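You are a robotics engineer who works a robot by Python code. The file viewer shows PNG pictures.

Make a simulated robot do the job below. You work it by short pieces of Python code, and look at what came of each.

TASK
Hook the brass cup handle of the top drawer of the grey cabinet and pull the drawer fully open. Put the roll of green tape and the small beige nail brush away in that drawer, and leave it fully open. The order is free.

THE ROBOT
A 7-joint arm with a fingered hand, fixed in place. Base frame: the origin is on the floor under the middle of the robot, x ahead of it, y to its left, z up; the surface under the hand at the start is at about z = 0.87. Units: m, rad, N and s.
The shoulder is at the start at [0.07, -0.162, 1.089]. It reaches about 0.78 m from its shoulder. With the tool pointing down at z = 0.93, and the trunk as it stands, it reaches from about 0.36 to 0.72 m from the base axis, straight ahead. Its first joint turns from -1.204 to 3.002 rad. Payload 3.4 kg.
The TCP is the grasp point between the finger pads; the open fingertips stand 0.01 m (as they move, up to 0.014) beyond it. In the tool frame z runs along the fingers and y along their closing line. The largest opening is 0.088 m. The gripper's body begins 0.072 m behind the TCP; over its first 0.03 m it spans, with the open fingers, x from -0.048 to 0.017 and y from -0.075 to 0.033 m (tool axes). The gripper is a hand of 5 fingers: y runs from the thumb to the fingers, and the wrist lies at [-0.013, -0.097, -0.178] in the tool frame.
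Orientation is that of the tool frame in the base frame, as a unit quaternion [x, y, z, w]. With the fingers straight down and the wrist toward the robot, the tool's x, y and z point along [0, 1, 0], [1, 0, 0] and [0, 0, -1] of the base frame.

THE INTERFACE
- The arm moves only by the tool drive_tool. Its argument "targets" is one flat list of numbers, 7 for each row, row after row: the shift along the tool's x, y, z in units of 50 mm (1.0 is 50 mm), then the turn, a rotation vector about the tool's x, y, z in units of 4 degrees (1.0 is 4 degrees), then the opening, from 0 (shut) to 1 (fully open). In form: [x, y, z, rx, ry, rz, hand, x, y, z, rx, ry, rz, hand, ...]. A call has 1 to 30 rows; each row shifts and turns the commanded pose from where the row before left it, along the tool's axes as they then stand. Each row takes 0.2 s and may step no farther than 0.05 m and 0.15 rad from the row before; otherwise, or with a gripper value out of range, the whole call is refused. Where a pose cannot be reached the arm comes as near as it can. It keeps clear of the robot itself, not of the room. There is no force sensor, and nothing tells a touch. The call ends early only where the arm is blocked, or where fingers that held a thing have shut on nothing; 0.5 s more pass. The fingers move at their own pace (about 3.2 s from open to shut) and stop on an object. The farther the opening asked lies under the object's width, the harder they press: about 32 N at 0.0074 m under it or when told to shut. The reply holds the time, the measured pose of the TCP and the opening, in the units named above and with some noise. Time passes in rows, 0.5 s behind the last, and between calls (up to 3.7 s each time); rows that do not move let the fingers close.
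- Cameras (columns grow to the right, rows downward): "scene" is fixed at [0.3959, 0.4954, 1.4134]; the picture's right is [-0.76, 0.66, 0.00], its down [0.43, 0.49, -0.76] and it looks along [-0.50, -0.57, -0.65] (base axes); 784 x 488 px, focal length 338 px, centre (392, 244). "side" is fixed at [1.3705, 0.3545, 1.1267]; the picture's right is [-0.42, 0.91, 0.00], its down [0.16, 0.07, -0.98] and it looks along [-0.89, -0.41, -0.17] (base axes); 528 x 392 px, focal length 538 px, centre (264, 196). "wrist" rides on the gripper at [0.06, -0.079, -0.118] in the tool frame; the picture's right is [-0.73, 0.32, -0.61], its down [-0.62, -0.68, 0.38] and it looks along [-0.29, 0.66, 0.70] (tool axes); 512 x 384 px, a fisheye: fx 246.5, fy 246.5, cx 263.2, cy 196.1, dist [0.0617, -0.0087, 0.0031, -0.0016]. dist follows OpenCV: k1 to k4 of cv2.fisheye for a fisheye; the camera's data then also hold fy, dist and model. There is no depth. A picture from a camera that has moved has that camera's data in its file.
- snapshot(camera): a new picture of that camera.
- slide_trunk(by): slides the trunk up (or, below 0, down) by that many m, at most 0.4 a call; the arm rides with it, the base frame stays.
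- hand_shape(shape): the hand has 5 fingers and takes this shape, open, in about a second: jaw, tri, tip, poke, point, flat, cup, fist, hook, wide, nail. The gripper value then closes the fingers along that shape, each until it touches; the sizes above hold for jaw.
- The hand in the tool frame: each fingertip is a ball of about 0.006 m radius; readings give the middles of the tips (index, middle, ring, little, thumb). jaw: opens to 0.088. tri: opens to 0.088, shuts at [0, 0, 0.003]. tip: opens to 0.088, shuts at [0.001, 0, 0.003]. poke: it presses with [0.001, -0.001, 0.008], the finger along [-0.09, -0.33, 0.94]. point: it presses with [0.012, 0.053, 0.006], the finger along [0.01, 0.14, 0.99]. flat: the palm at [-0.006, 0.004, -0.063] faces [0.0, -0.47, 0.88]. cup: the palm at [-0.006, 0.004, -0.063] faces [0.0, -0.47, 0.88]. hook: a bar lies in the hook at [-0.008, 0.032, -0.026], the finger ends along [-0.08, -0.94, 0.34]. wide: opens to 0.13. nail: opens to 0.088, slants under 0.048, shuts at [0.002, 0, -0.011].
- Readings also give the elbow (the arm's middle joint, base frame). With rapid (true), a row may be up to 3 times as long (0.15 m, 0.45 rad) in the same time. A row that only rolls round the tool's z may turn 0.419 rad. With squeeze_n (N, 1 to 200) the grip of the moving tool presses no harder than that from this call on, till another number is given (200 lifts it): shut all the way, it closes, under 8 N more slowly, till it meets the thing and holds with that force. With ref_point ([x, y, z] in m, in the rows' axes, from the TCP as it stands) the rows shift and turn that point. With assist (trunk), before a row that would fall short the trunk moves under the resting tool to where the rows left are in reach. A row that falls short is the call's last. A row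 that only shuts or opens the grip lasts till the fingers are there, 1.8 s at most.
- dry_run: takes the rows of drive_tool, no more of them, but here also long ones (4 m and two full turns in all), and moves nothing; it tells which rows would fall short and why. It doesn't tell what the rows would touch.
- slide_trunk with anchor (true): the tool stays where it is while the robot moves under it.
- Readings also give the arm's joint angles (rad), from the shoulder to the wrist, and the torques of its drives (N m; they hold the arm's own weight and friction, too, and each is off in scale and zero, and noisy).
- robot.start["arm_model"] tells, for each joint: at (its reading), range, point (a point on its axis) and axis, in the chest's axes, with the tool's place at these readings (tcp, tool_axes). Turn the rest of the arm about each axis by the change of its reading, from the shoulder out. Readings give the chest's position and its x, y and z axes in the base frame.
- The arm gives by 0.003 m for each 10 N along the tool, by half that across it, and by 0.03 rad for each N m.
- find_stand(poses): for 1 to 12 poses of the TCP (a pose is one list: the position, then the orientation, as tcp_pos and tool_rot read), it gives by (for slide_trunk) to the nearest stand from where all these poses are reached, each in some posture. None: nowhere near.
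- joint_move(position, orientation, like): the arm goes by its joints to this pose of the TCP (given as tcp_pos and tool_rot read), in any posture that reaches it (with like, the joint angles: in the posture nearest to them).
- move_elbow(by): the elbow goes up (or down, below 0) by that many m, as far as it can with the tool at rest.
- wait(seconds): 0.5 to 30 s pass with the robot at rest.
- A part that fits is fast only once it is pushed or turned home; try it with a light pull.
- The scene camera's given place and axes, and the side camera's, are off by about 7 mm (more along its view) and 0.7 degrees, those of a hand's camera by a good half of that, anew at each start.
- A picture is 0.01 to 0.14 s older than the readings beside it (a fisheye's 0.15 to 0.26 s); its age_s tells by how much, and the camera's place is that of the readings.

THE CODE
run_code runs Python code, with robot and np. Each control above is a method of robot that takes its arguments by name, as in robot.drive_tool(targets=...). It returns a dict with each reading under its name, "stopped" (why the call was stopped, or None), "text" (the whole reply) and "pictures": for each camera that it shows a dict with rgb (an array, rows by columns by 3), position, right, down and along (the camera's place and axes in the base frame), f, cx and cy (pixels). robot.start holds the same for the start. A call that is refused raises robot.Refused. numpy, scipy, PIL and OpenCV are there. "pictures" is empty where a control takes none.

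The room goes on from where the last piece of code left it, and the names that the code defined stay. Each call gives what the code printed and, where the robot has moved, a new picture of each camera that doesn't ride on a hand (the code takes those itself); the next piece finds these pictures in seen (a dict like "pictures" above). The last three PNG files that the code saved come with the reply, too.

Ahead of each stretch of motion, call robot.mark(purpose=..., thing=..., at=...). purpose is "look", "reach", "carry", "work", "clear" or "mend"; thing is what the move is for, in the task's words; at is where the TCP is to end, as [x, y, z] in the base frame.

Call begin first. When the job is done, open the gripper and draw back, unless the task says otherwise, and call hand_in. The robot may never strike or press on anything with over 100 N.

Request:
begin()

```text
The code runs in /workdir/runs/start0.
time_s: 0.0
tcp_pos: [0.3341, -0.4333, 1.0723]
tool_rot: [0.707, 0.707, 0.001, 0.0]
width: 0.0878
shape: jaw
fingertips: [[0.0047, 0.0489, 0.0023], [-0.0086, 0.0501, 0.0029], [-0.0232, 0.0496, 0.0], [-0.0365, 0.0485, -0.0163], [0.0001, -0.0498, 0.0007]]
joint angles: [0.339, 2.564, -0.712, 1.963, -0.363, 0.588, 2.578]
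joint torques: [1.73, 8.96, 3.98, -3.67, 0.13, -0.4, -0.03]
elbow: [0.0078, -0.3478, 1.3295]
trunk travel left (down, up): [-0.575, 0.365]
chest position: [-0.0006, -0.0026, 1.0891]
chest axes: [[1.0, 0.0, 0.0003], [0.0, 1.0, 0.0022], [-0.0003, -0.0022, 1.0]]
at 0 s; pictures: scene, side
```

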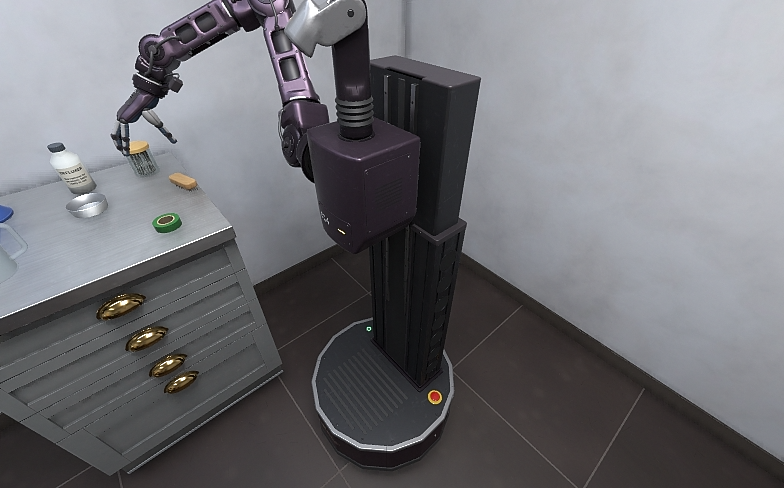

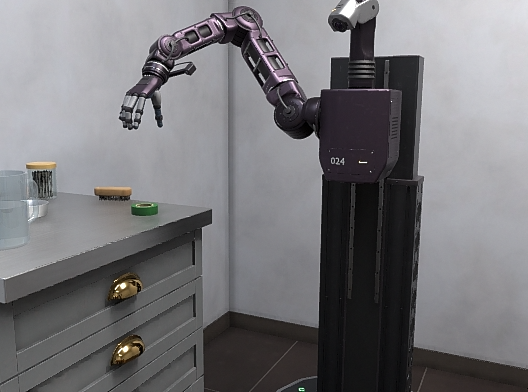

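```python
import numpy as np, cv2
from PIL import Image
s=robot.start
print(s.keys())
print(s['arm_model'])
for k,p in s['pictures'].items():
    print(k,{a:(b if a!='rgb' else b.shape) for a,b in p.items()})
w=robot.snapshot(camera='wrist')
print(w.keys())
print({a:(b if a!='rgb' else b.shape) for a,b in w['pictures']['wrist'].items()})
def save(p,name,box=None,k=3):
    im=Image.fromarray(p['rgb'] if isinstance(p,dict) else p)
    if box: im=im.crop(box)
    im=im.resize((int(im.width*k),int(im.height*k)),Image.BICUBIC); im.save(name)
save(w['pictures']['wrist'],'w.png',k=2)
save(s['pictures']['scene'],'sc.png',(0,100,300,488),k=4)
save(s['pictures']['side'],'sd.png',(0,140,260,392),k=4)
```

```text
dict_keys(['stopped', 'text', 'time_s', 'tcp_pos', 'tool_rot', 'width', 'shape', 'fingertips', 'joint angles', 'joint torques', 'elbow', 'trunk travel left (down, up)', 'chest position', 'chest axes', 'pictures', 'arm_model'])
{'at': [0.33842, 2.56389, -0.71209, 1.96402, -0.3625, 0.5887, 2.57837], 'range': [[-1.15192, 2.96706], [-0.40143, 2.56563], [-2.56563, 2.56563], [0.03491, 2.51327], [-2.86234, 2.86234], [-1.41372, 1.41372], [-3.00197, 3.00197]], 'point': [[0.0704, -0.0927, 0.0002], [0.0704, -0.1593, 0.0003], [0.0446, -0.2097, 0.0737], [0.0083, -0.3431, 0.2424], [0.0832, -0.3882, 0.2305], [0.2386, -0.441, 0.1628], [0.2717, -0.4411, 0.1189]], 'axis': [[0.0, -1.0, 0.0022], [-0.9434, -0.0007, -0.3317], [-0.2778, -0.5444, 0.7915], [0.4793, 0.6354, 0.6054], [0.8754, -0.2972, -0.3812], [0.4261, 0.8468, 0.3183], [0.6013, -0.0022, -0.799]], 'slides': [False, False, False, False, False, False, False], 'tcp': [0.3354, -0.4289, -0.0151], 'tool_axes': [[-0.0007, 1.0, -0.0033], [1.0, 0.0007, -0.0006], [-0.0006, -0.0033, -1.0]]}
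scene {'position': array([0.3959, 0.4954, 1.4134]), 'right': array([-0.7554,  0.6553,  0.    ]), 'down': array([ 0.4264,  0.4915, -0.7593]), 'along': array([-0.4976, -0.5736, -0.6507]), 'f': 337.9, 'cx': 392.0, 'cy': 244.0, 'age_s': 0.033, 'rgb': (488, 784, 3)}
wrist {'position': array([ 0.2548, -0.3729,  1.1897]), 'right': array([ 0.3228, -0.7263,  0.6068]), 'down': array([-0.6817, -0.6231, -0.3832]), 'along': array([ 0.6565, -0.29  , -0.6963]), 'f': 246.5, 'cx': 263.2, 'cy': 196.1, 'fy': 246.5, 'dist': array([ 0.0617, -0.0087,  0.0031, -0.0016]), 'model': 'fisheye', 'age_s': 0.195, 'rgb': (384, 512, 3)}
side {'position': array([1.3705, 0.3545, 1.1267]), 'right': array([-0.4192,  0.9079,  0.    ]), 'down': array([ 0.1571,  0.0725, -0.9849]), 'along': array([-0.8942, -0.4128, -0.173 ]), 'f': 538.5, 'cx': 264.0, 'cy': 196.0, 'age_s': 0.047, 'rgb': (392, 528, 3)}
dict_keys(['stopped', 'text', 'taken', 'pictures'])
{'position': array([ 0.2548, -0.3729,  1.1897]), 'right': array([ 0.3228, -0.7263,  0.6068]), 'down': array([-0.6817, -0.6231, -0.3832]), 'along': array([ 0.6565, -0.29  , -0.6963]), 'f': 246.5, 'cx': 263.2, 'cy': 196.1, 'fy': 246.5, 'dist': array([ 0.0617, -0.0087,  0.0031, -0.0016]), 'model': 'fisheye', 'age_s': 0.195, 'rgb': (384, 512, 3)}
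at 0 s; pictures: w.png, sc.png, sd.png
```

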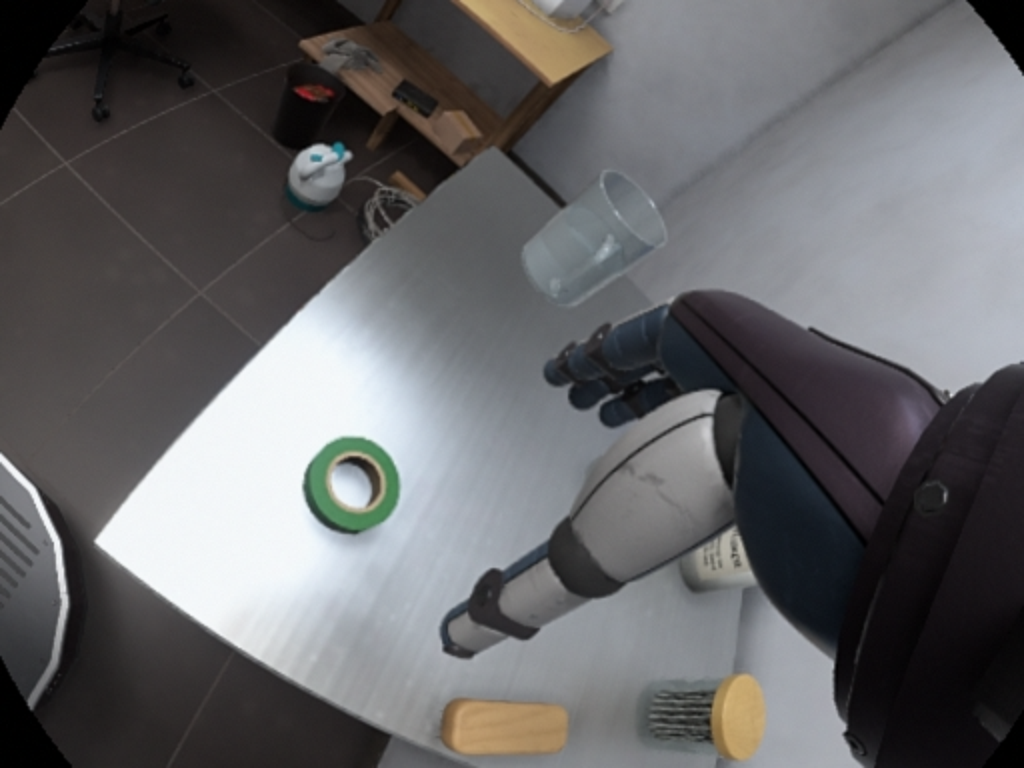

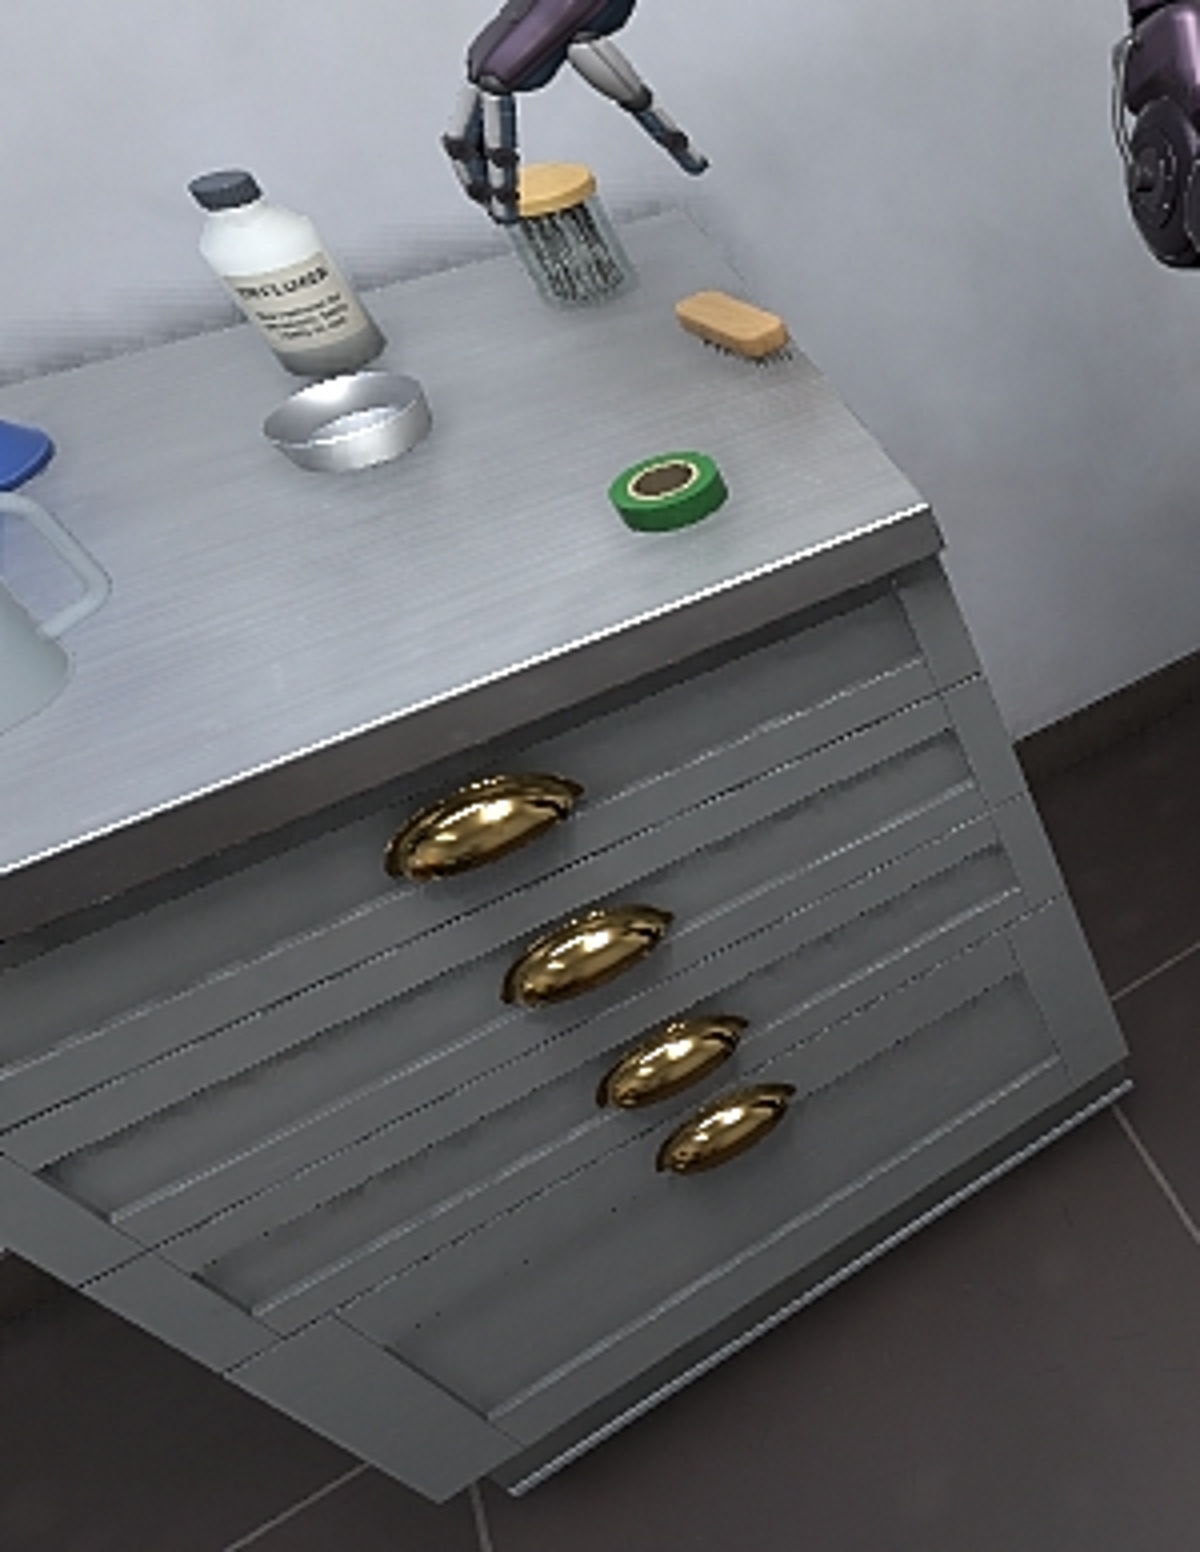

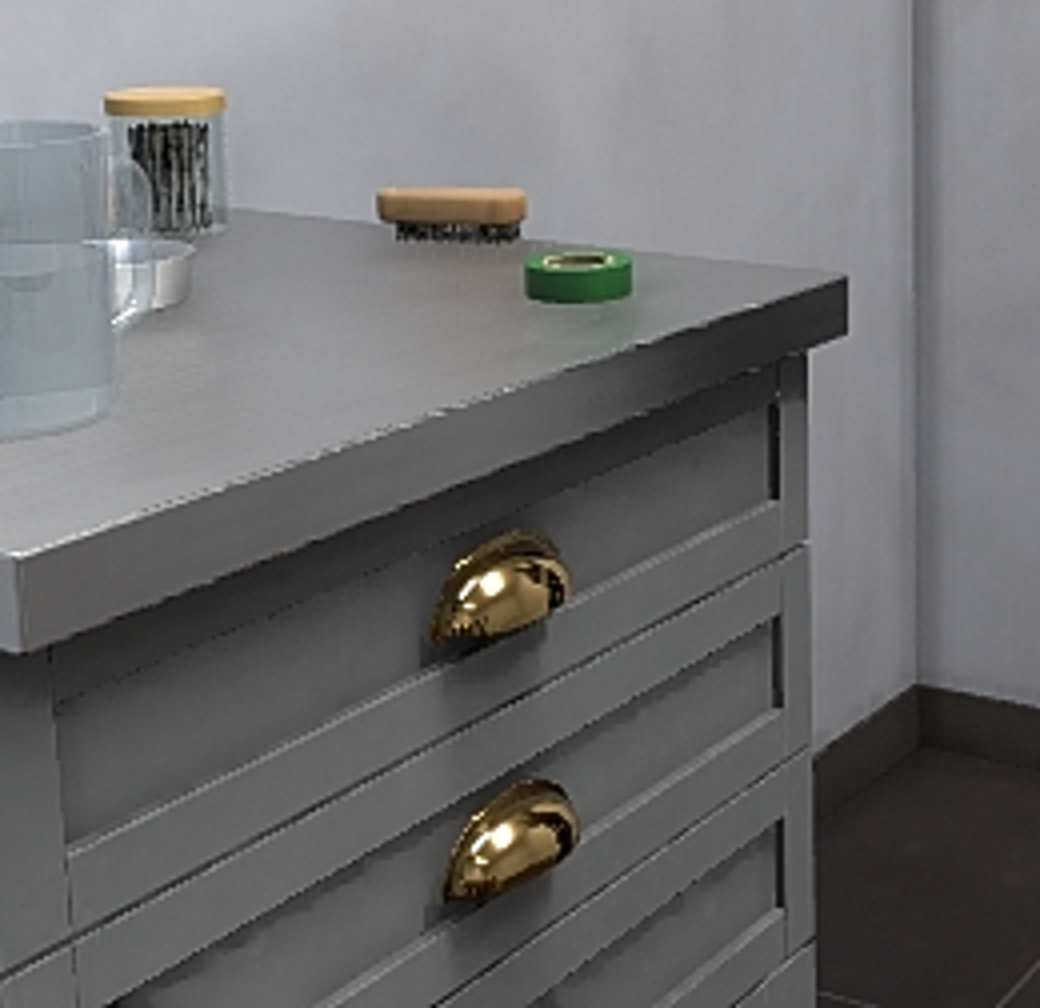

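```python
from scipy.spatial.transform import Rotation as R
from scipy.optimize import least_squares
SC=s['pictures']['scene']; SD=s['pictures']['side']; W0=w['pictures']['wrist']
def ray(p,u,v):
    if p.get('model')=='fisheye':
        K=np.array([[p['f'],0,p['cx']],[0,p['fy'],p['cy']],[0,0,1.]])
        x=(u-p['cx'])/p['f']; y=(v-p['cy'])/p['fy']; td=np.hypot(x,y); k=p['dist']; t=td
        for i in range(30):
            t=t-(t*(1+k[0]*t**2+k[1]*t**4+k[2]*t**6+k[3]*t**8)-td)/(1+3*k[0]*t**2+5*k[1]*t**4+7*k[2]*t**6+9*k[3]*t**8)
        c=np.array([x/td*np.sin(t),y/td*np.sin(t),np.cos(t)])
    else:
        c=np.array([(u-p['cx'])/p['f'],(v-p['cy'])/p['f'],1.])
    d=c[0]*np.array(p['right'])+c[1]*np.array(p['down'])+c[2]*np.array(p['along'])
    return np.array(p['position']),d/np.linalg.norm(d)
def proj(p,X):
    X=np.asarray(X,float)-p['position']
    x=X@p['right'];y=X@p['down'];z=X@p['along']
    if p.get('model')=='fisheye':
        r=np.hypot(x,y); t=np.arctan2(r,z);k=p['dist']
        td=t*(1+k[0]*t**2+k[1]*t**4+k[2]*t**6+k[3]*t**8)
        return np.stack([p['cx']+p['f']*td*x/r,p['cy']+p['fy']*td*y/r],-1)
    return np.stack([p['cx']+p['f']*x/z,p['cy']+p['f']*y/z],-1)
def tri(*obs):
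    A=np.zeros((3,3));b=np.zeros(3)
    rs=[ray(*o) for o in obs]
    for o,d in rs:
        M=np.eye(3)-np.outer(d,d);A+=M;b+=M@o
    X=np.linalg.solve(A,b)
    return X.round(4),[round(float(np.linalg.norm(np.cross(X-o,d))),4) for o,d in rs]
def onz(p,u,v,z):
    o,d=ray(p,u,v); return (o+d*(z-o[2])/d[2]).round(4)
np.set_printoptions(suppress=True,precision=4,linewidth=160)
print('corner',tri((SC,232.2,226.3),(SD,211.5,208.8),(W0,47.5,270.5)))
print('tape',tri((SC,166.3,219.8),(SD,144.5,204.9),(W0,177.5,240.5)))
print('brush',tri((SC,183,179.5),(SD,112.5,187.8),(W0,254,364)))
print('handle',tri((SC,121,306),(SD,125,287)))
print('far corner',tri((SD,4.5,278),(W0,247,73)))
for uv in [(0,317.5),(100,278.5),(232,226.3),(170,151)]: print(onz(SC,*uv,0.87))
save(SC,'sc.png',(80,275,180,365),k=10)
save(SD,'sd.png',(90,255,170,375),k=9)
save(SC,'sc2.png',(90,60,250,250),k=6)
```

```text
corner (array([ 0.2534, -0.3078,  0.8701]), [0.0034, 0.0051, 0.0044])
tape (array([ 0.3757, -0.4136,  0.8933]), [0.0019, 0.0045, 0.0031])
brush (array([ 0.2844, -0.5794,  0.9066]), [0.0005, 0.0003, 0.0006])
handle (array([ 0.5491, -0.3338,  0.7612]), [0.0023, 0.0023])
far corner (array([ 0.8417, -0.3141,  0.873 ]), [0.0039, 0.0039])
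[ 0.7099 -0.3218  0.87  ]
[ 0.5442 -0.3177  0.87  ]
[ 0.2516 -0.3137  0.87  ]
[ 0.2499 -0.9063  0.87  ]
at 0 s; pictures: sc.png, sd.png, sc2.png
```

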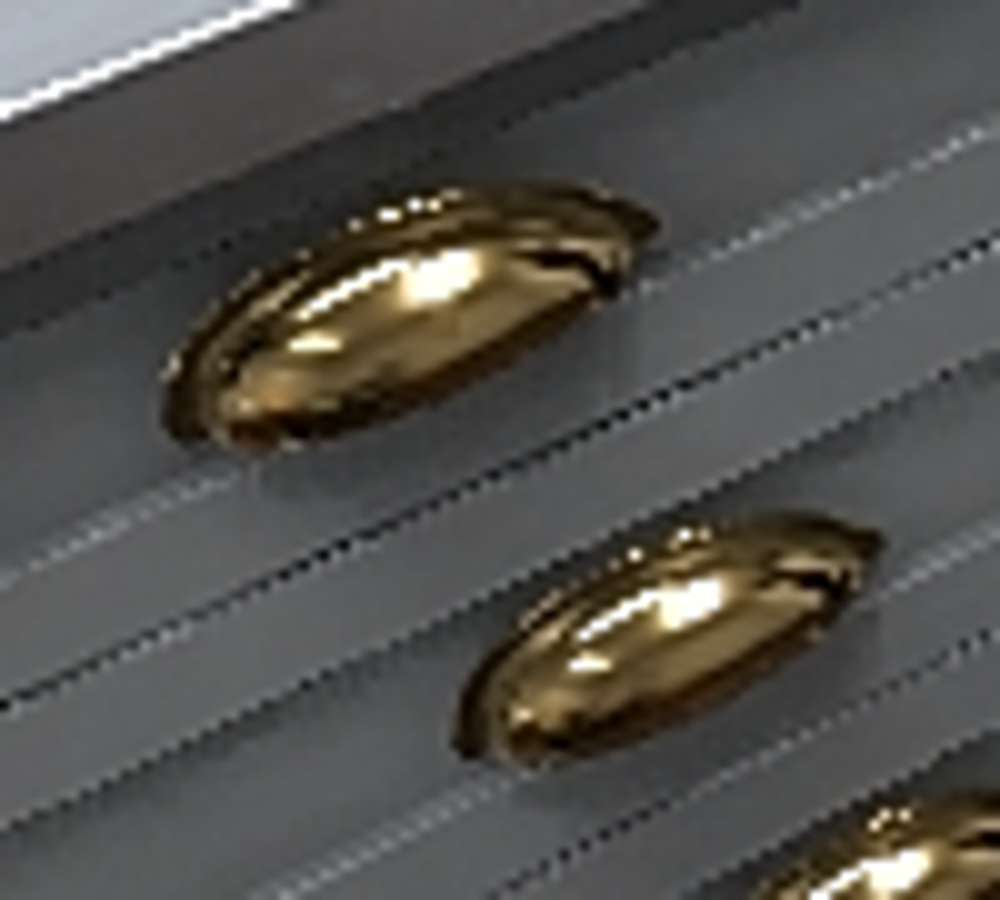

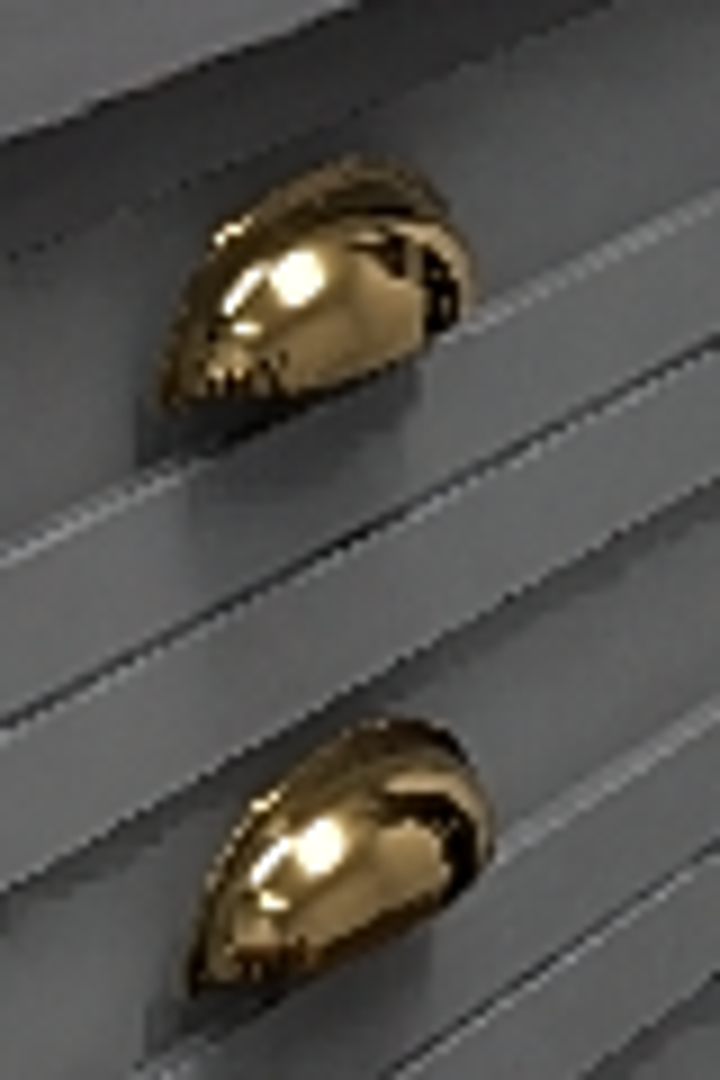

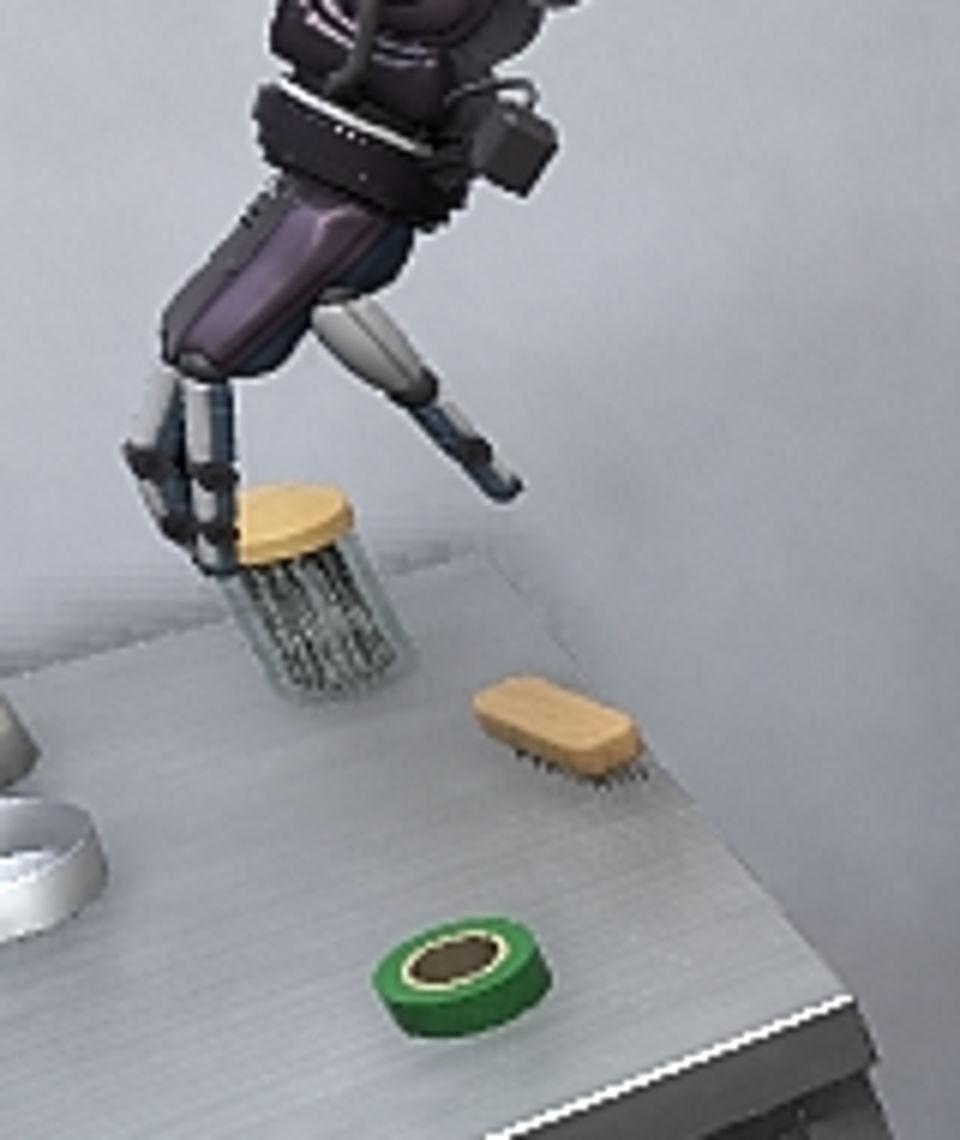

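```python
def avg(cam,n=6):
    ps=[robot.snapshot(camera=cam)['pictures'][cam] for i in range(n)]
    p=dict(ps[-1]); p['rgb']=np.mean([q['rgb'].astype(float) for q in ps],0).round().astype(np.uint8)
    for k in ('position','right','down','along'): p[k]=np.mean([q[k] for q in ps],0)
    return p
SCa=avg('scene');SDa=avg('side');W0a=avg('wrist')
from PIL import ImageDraw
def grid(p,name,box,k,step=10,gamma=1.0,pts=None,lines=None):
    a=p['rgb'] if isinstance(p,dict) else p
    a=(255*(a/255.)**gamma).astype(np.uint8)
    im=Image.fromarray(a).crop(box); im=im.resize((int(im.width*k),int(im.height*k)),Image.BICUBIC)
    d=ImageDraw.Draw(im)
    if step:
      for u in range((box[0]//step+1)*step,box[2],step):
        d.line([((u-box[0])*k,0),((u-box[0])*k,8)],fill='yellow'); d.text(((u-box[0])*k+2,8),str(u),fill='yellow')
        for v in range((box[1]//step+1)*step,box[3],step):
            x,y=(u-box[0])*k,(v-box[1])*k; d.ellipse([x-1,y-1,x+1,y+1],fill='cyan')
      for v in range((box[1]//step+1)*step,box[3],step):
        d.line([(0,(v-box[1])*k),(8,(v-box[1])*k)],fill='yellow'); d.text((10,(v-box[1])*k-4),str(v),fill='yellow')
    if pts is not None:
        for u,v in pts:
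            x,y=(u-box[0])*k,(v-box[1])*k; d.ellipse([x-2,y-2,x+2,y+2],fill='red')
    if lines is not None:
        for L in lines:
            d.line([((u-box[0])*k,(v-box[1])*k) for u,v in L],fill='red')
    im.save(name)
grid(SCa,'a.png',(170,210,300,390),7,gamma=0.7)
grid(SDa,'b.png',(0,200,230,392),6,gamma=0.7)
grid(SCa,'c.png',(0,270,210,488),6,gamma=0.7)
```

```text
at 0 s; pictures: a.png, b.png, c.png
```

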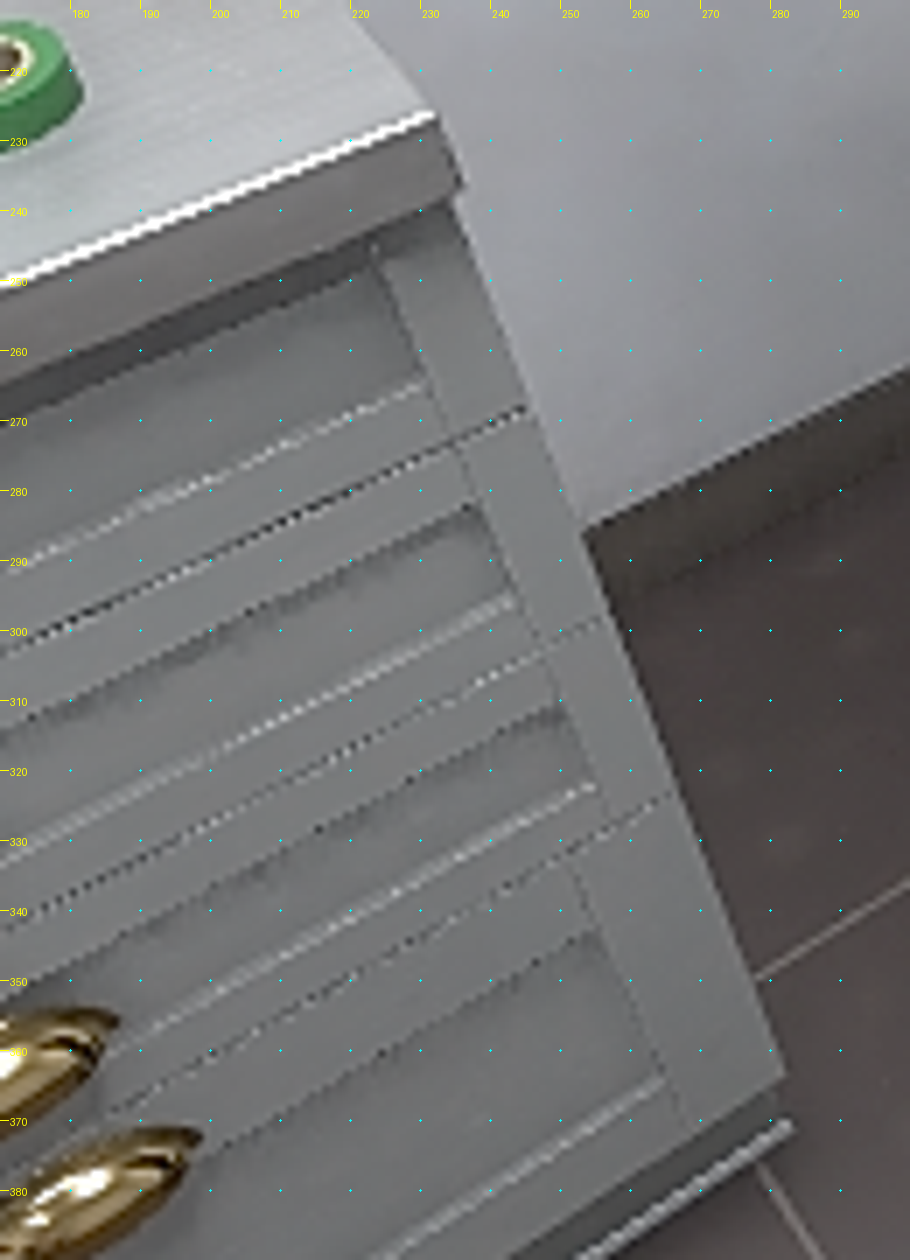

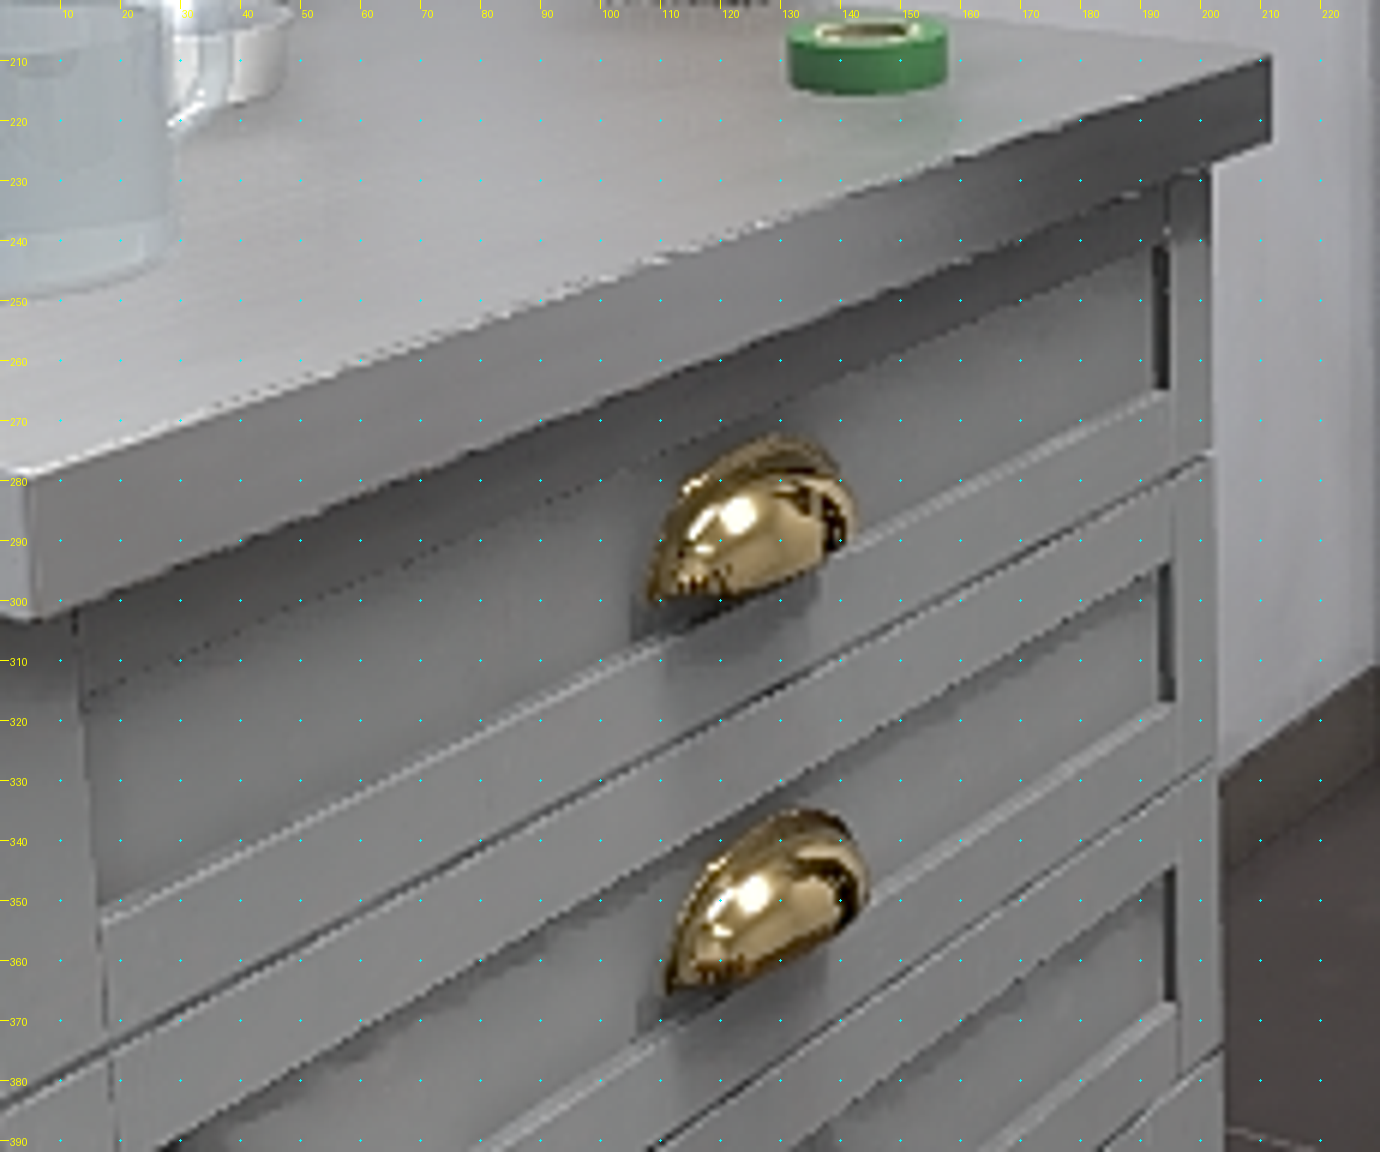

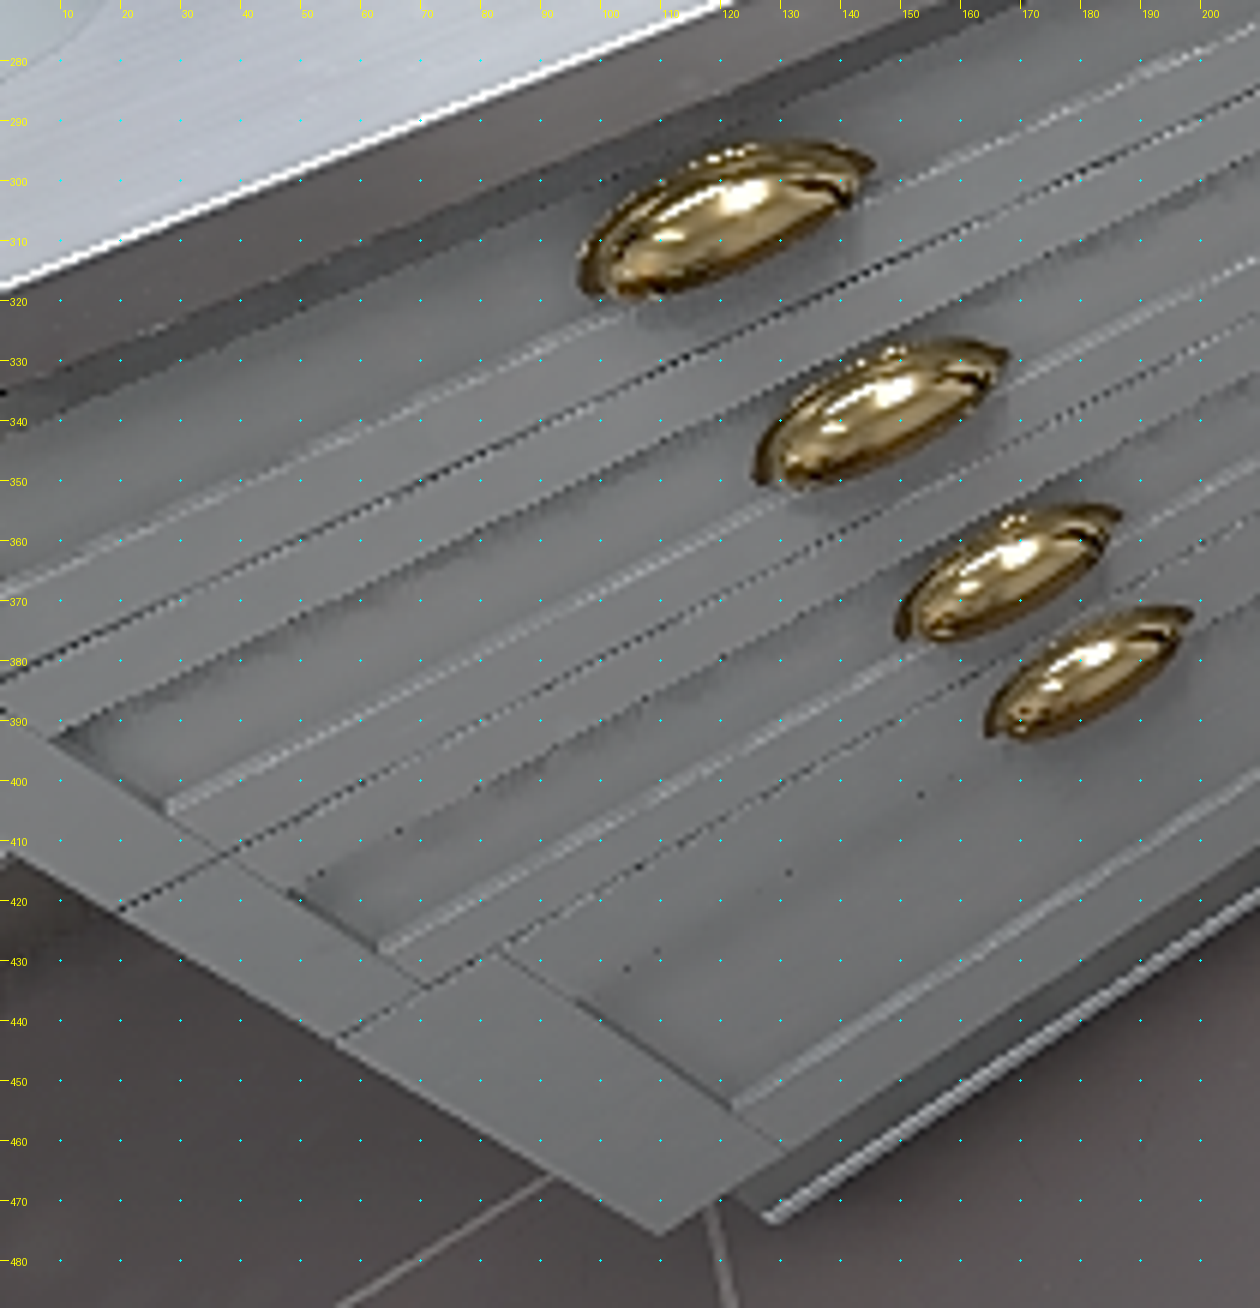

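```python
def pose(r): return np.array(r['tcp_pos']),R.from_quat(r['tool_rot']).as_matrix()
def tips(r):
    p,M=pose(r); return p+np.array(r['fingertips'])@M.T
T0=tips(s)
grid(SCa,'a.png',(100,100,190,170),12,gamma=0.7,pts=proj(SCa,T0))
grid(SDa,'b.png',(105,80,185,140),12,gamma=0.7,pts=proj(SDa,T0))
grid(W0a,'c.png',(130,150,350,384),5,gamma=0.7,pts=proj(W0a,T0))
print(proj(SCa,T0),proj(SDa,T0),proj(W0a,T0))
```

```text
[[127.0635 155.5218]
 [125.3923 153.9321]
 [123.7073 150.5365]
 [119.4238 141.7564]
 [173.4909 142.1211]] [[132.4767 126.8581]
 [127.4151 127.0403]
 [122.3529 125.6322]
 [117.689  118.325 ]
 [156.869  124.4963]] [[275.6031 186.9117]
 [287.851  197.2114]
 [303.1271 207.8983]
 [329.7604 212.0073]
 [227.8816 316.6172]]
at 0 s; pictures: a.png, b.png, c.png
```

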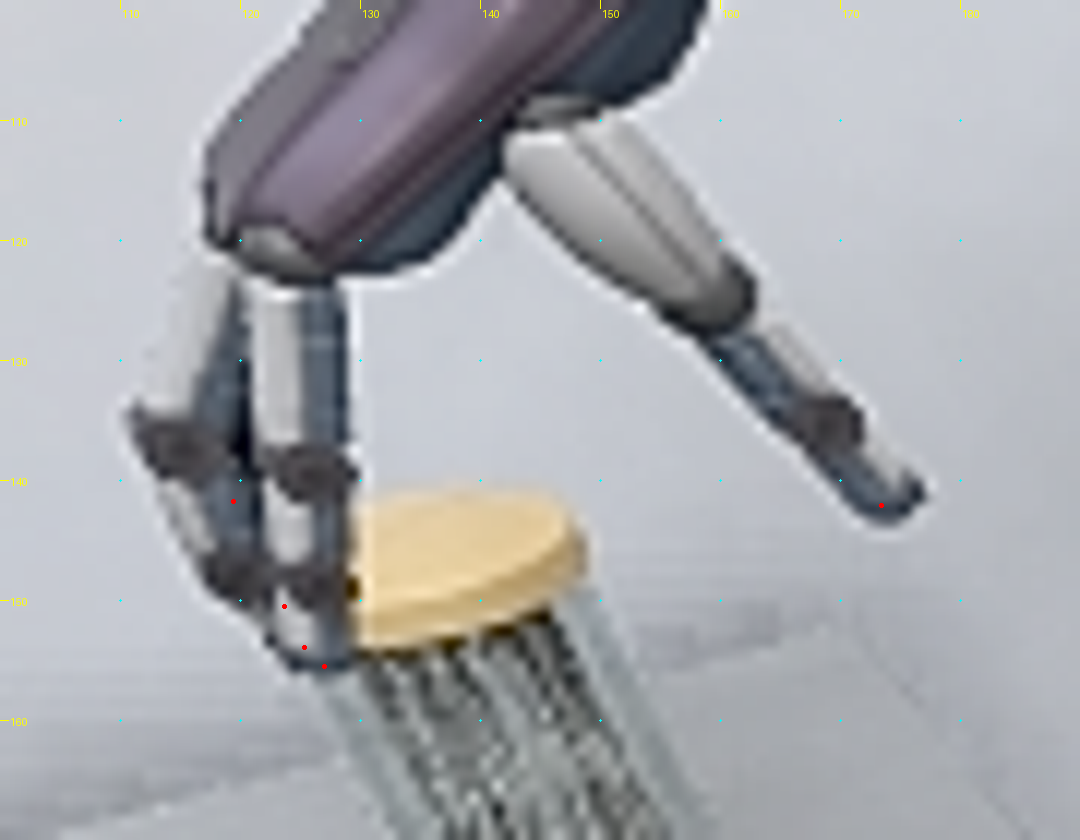

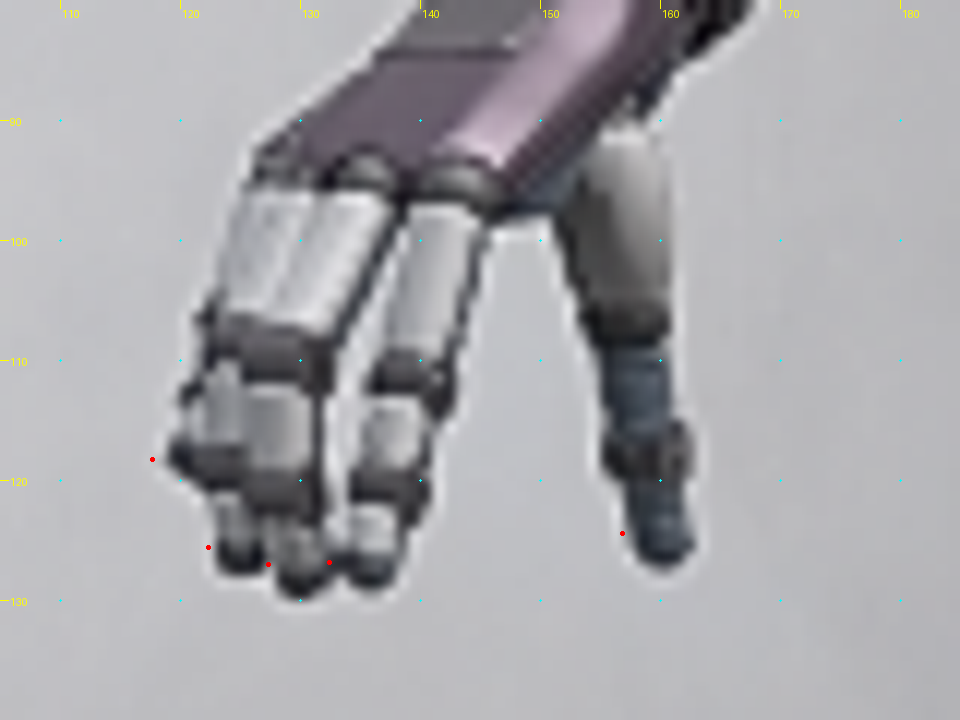

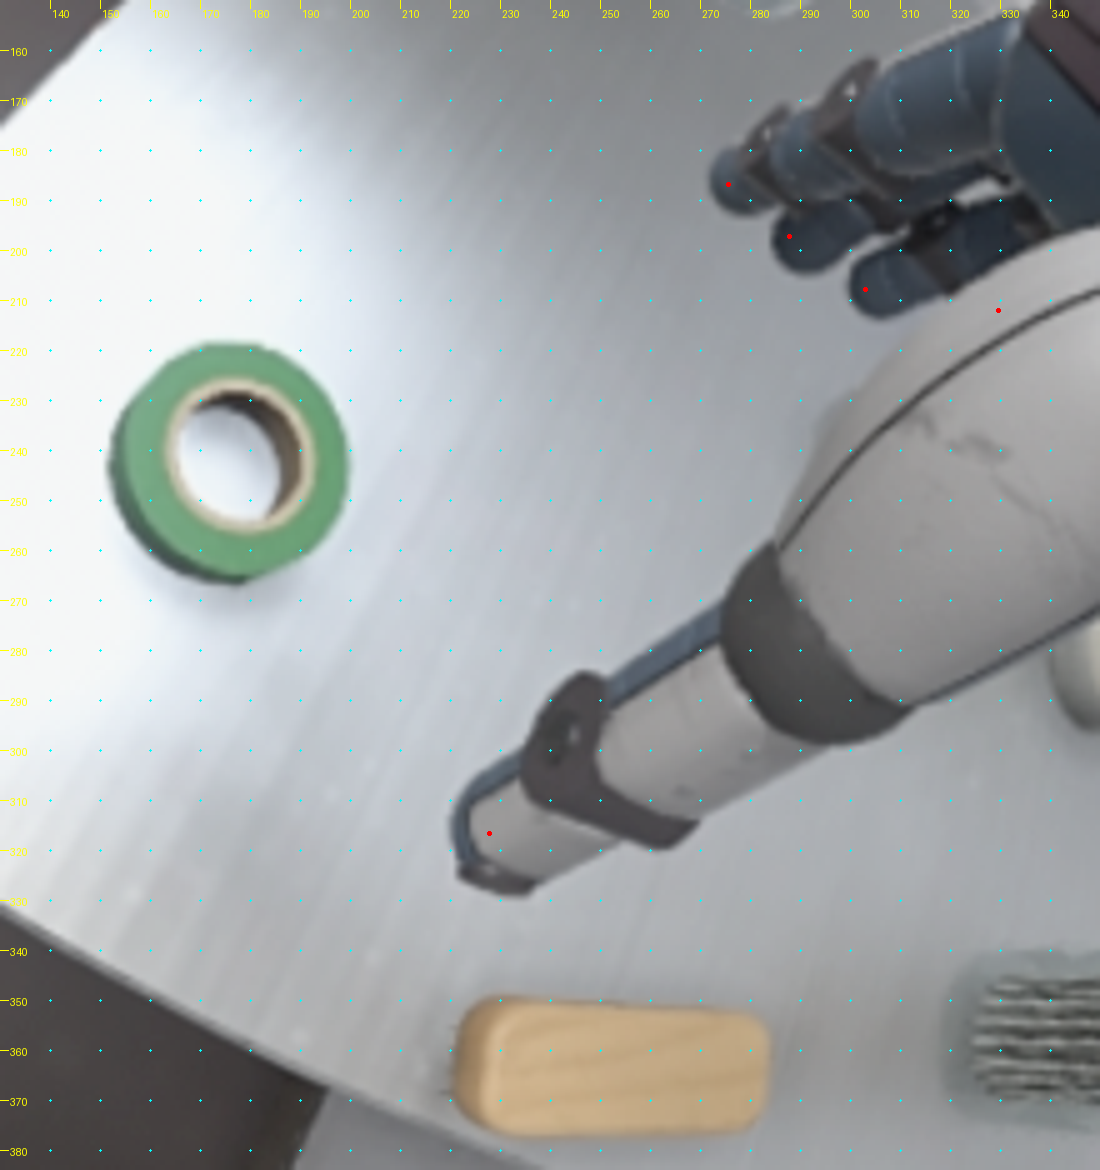

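```python
def corr(p,d):
    # d: shift (cam axes) and rotation (cam axes)
    A=np.stack([p['right'],p['down'],p['along']],1); q=dict(p)
    q['position']=p['position']+A@d[:3]
    B=A@R.from_rotvec(d[3:6]).as_matrix()
    q['right'],q['down'],q['along']=B.T
    return q
names=dict(yaw=0,cx=0.55,cy=-0.335,ztop=0.872,th=0.035,ov=0.022,hw=0.3,hf=0.298,st=0.035,g1=0.70,g2=0.57,g3=0.44,zb=0.1,tx=0.376,ty=-0.414,tz=0.892,bx=0.284,by=-0.579,bz=0.906,dep=0.57)
def cab(m,a,b,z):
    c,sn=np.cos(m['yaw']),np.sin(m['yaw']); return np.array([m['cx']+c*a-sn*b,m['cy']+sn*a+c*b,z])
def linres(p,A,B,uv):
    o,d=ray(p,*uv); n=np.cross(A-o,B-o); n/=np.linalg.norm(n); return [n@d*p['f']]
EXTRA=[]
def unpack(x):
    return dict(zip(names,x[18:])),x[:6],x[6:12],x[12:18]
def res(x):
    m,a,b,c=unpack(x); sc=corr(SCa,a); sd=corr(SDa,b); wr=corr(W0a,c)
    r=[]
    def ob(p,X,uv,sg=0.5): r.extend((proj(p,X)-uv)/sg)
    C=lambda *a:cab(m,*a)
    ob(sc,C(-m['hw'],m['ov'],m['ztop']),(232.3,226.0));ob(sc,C(-m['hw'],m['ov'],m['ztop']-m['th']),(236.2,236.7))
    for g,uv in (('g1',(245.3,268)),('g2',(256.5,298)),('g3',(266.3,323.3)),('zb',(282.3,363.3))): ob(sc,C(-m['hf'],0,m[g]),uv)
    for g,uv in (('g2',(19.5,421.7)),('g3',(56,443.5)),('zb',(109.7,476))): ob(sc,C(m['hf'],0,m[g]),uv)
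    ob(sc,C(-m['hf']+m['st'],0,m['g1']),(235,273.2)); ob(sc,C(m['hf']-m['st'],0,m['g2']),(39.3,412.2));ob(sc,C(m['hf']-m['st'],0,m['g3']),(72,434.6))
    E0,E1=C(-m['hw'],m['ov'],m['ztop']),C(m['hw'],m['ov'],m['ztop'])
    for uv in ((0,318.3),(120,270.5)): r.extend(np.array(linres(sc,E0,E1,uv))/0.5)
    ob(sc,C(-m['hw'],-m['dep'],m['ztop']),(170.3,152),0.7)
    ob(sd,E0,(211.8,208.8));ob(sd,C(-m['hw'],m['ov'],m['ztop']-m['th']),(212,223.3));ob(sd,E1,(4.3,279));ob(sd,C(m['hw'],m['ov'],m['ztop']-m['th']),(5.8,303.5))
    for g,uv in (('g1',(202.2,275.5)),('g2',(203,327)),('g3',(203.8,375))): ob(sd,C(-m['hf'],0,m[g]),uv)
    ob(sd,C(m['hf']-m['st'],0,m['g1']),(17.8,375))
    ob(wr,E0,(47.3,270.7),0.7); ob(wr,E1,(247,73),1)
    for uv in ((130,331),(195,367)): r.extend(np.array(linres(wr,E0,C(-m['hw'],-0.5,m['ztop']),uv))/1.0)
    t=np.array([m['tx'],m['ty'],m['tz']]); ob(sc,t,(166,220));ob(sd,t,(144.5,205));ob(wr,t,(178,241))
    t=np.array([m['bx'],m['by'],m['bz']]); ob(sc,t,(182.3,179),1);ob(sd,t,(113,188.3),1);ob(wr,t,(257.5,364.5),1.5)
    ob(sc,T0[0],(127,153.5),0.7);ob(sc,T0[4],(173.7,141.3),0.7)
    for i,uv in ((0,(135.7,126.5)),(1,(130.1,127.2)),(2,(125.1,125.4)),(4,(160.2,124.8))): ob(sd,T0[i],uv,0.7)
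    for i,uv in ((0,(278.8,186.2)),(1,(291.3,197.6)),(2,(306.6,207)),(4,(229.5,315.5))): ob(wr,T0[i],uv,1.2)
    sg=np.array([.005,.005,.008,.008,.008,.008])
    r.extend(a/sg);r.extend(b/sg);r.extend(c/(sg*0.55))
    return np.array(r)
x0=np.r_[np.zeros(18),list(names.values())]
sol=least_squares(res,x0,x_scale=0.01)
m,dSC,dSD,dW=unpack(sol.x)
cov=np.linalg.inv(sol.jac.T@sol.jac)
for (k,v),e in zip(m.items(),np.sqrt(np.diag(cov))[18:]): print(k,round(v,4),round(e,4))
print(dSC,dSD,dW,sol.cost,len(sol.fun)); print(sol.fun.round(1))
sc=corr(SCa,dSC);sd=corr(SDa,dSD);w0=corr(W0a,dW)
print('handle left end',tri((sc,97.8,319.3),(sd,108,301)))
print('handle2 left end',tri((sc,126.3,350.7),(sd,111,365.8)))
def ony(p,u,v,y):
    o,d=ray(p,u,v); return (o+d*(y-o[1])/d[1]).round(4)
```

```text
yaw -0.002 0.003
cx 0.5489 0.0013
cy -0.3405 0.0019
ztop 0.8698 0.0013
th 0.037 0.0008
ov 0.0302 0.0013
hw 0.2963 0.0013
hf 0.296 0.0014
st 0.0345 0.0008
g1 0.695 0.002
g2 0.5582 0.0028
g3 0.424 0.0034
zb 0.1575 0.0055
tx 0.3766 0.0009
ty -0.4155 0.001
tz 0.8905 0.0013
bx 0.2852 0.0018
by -0.5853 0.0027
bz 0.9041 0.0024
dep 0.5519 0.0077
[-0.0035  0.0067 -0.0009  0.0059  0.0044 -0.0028] [-0.0014 -0.0002  0.0035  0.0014 -0.0042 -0.0053] [-0.001   0.0006 -0.0004  0.001  -0.0061 -0.0053] 14.288137199353356 100
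[-0.6  0.4 -0.1  0.9  0.5 -0.1  1.1 -0.1  0.8 -0.4 -0.2  0.4  1.2  0.6 -0.2 -0.1  0.2 -0.6 -1.6  0.2 -1.4  0.3 -0.  -0.6 -0.1  0.2 -0.   0.  -0.1 -0.6 -0.2
  0.  -0.6  0.3  0.4 -0.4 -0.1  0.1 -0.  -0.6 -0.1  0.5  0.2  0.1 -0.8  0.8 -0.1 -0.1 -0.1  1.1  0.1 -0.2  0.3  0.2  0.2 -0.1 -0.3 -0.2  0.1  0.2 -0.1  0.1
  0.3  0.3  0.1 -0.8 -0.3  0.5  0.5 -0.2  0.4  0.3 -0.4 -0.2 -0.2  0.2 -0.5 -0.7 -0.7  0.4  1.  -0.2 -0.7  1.3 -0.1  0.7  0.5 -0.3 -0.3 -0.   0.4  0.2 -0.5
 -0.7 -0.4  0.2 -0.1  0.2 -1.4 -1.2]
handle left end (array([ 0.6009, -0.3369,  0.7481]), [0.0003, 0.0003])
handle2 left end (array([ 0.6006, -0.3372,  0.6138]), [0.0002, 0.0002])
at 0 s; pictures: none, as the robot has not moved
```

```python
def cup(c,a,b,h,e=2):
    L=[]
    f=lambda v:np.sign(v)*np.abs(v)**(2/e)
    t=np.linspace(0,np.pi,40)
    for ph in np.radians([0,22,45,67,90]):
        L.append(np.array(c)+np.stack([a*f(np.cos(t)),b*f(np.sin(t))*np.cos(ph),h*f(np.sin(t))*np.sin(ph)],1))
    return L
L=cup([0.549,-0.3405,0.748],0.049,0.03,0.04)
grid(sc,'a.png',(85,282,160,335),14,gamma=0.6,lines=[proj(sc,l) for l in L])
grid(sd,'b.png',(95,262,155,315),16,gamma=0.6,lines=[proj(sd,l) for l in L])
print(ony(sd,195,266.5,-0.3405),ony(sd,16.7,354,-0.3405),ony(sd,13.8,317,-0.3405),ony(sc,146,297.7,-0.338))
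grid(sd,'c.png',(95,262,155,375),10,gamma=0.6)
```

```text
[ 0.2842 -0.3405  0.7273] [ 0.81   -0.3405  0.7308] [ 0.8099 -0.3405  0.7928] [ 0.4985 -0.338   0.7477]
at 0 s; pictures: a.png, b.png, c.png
```

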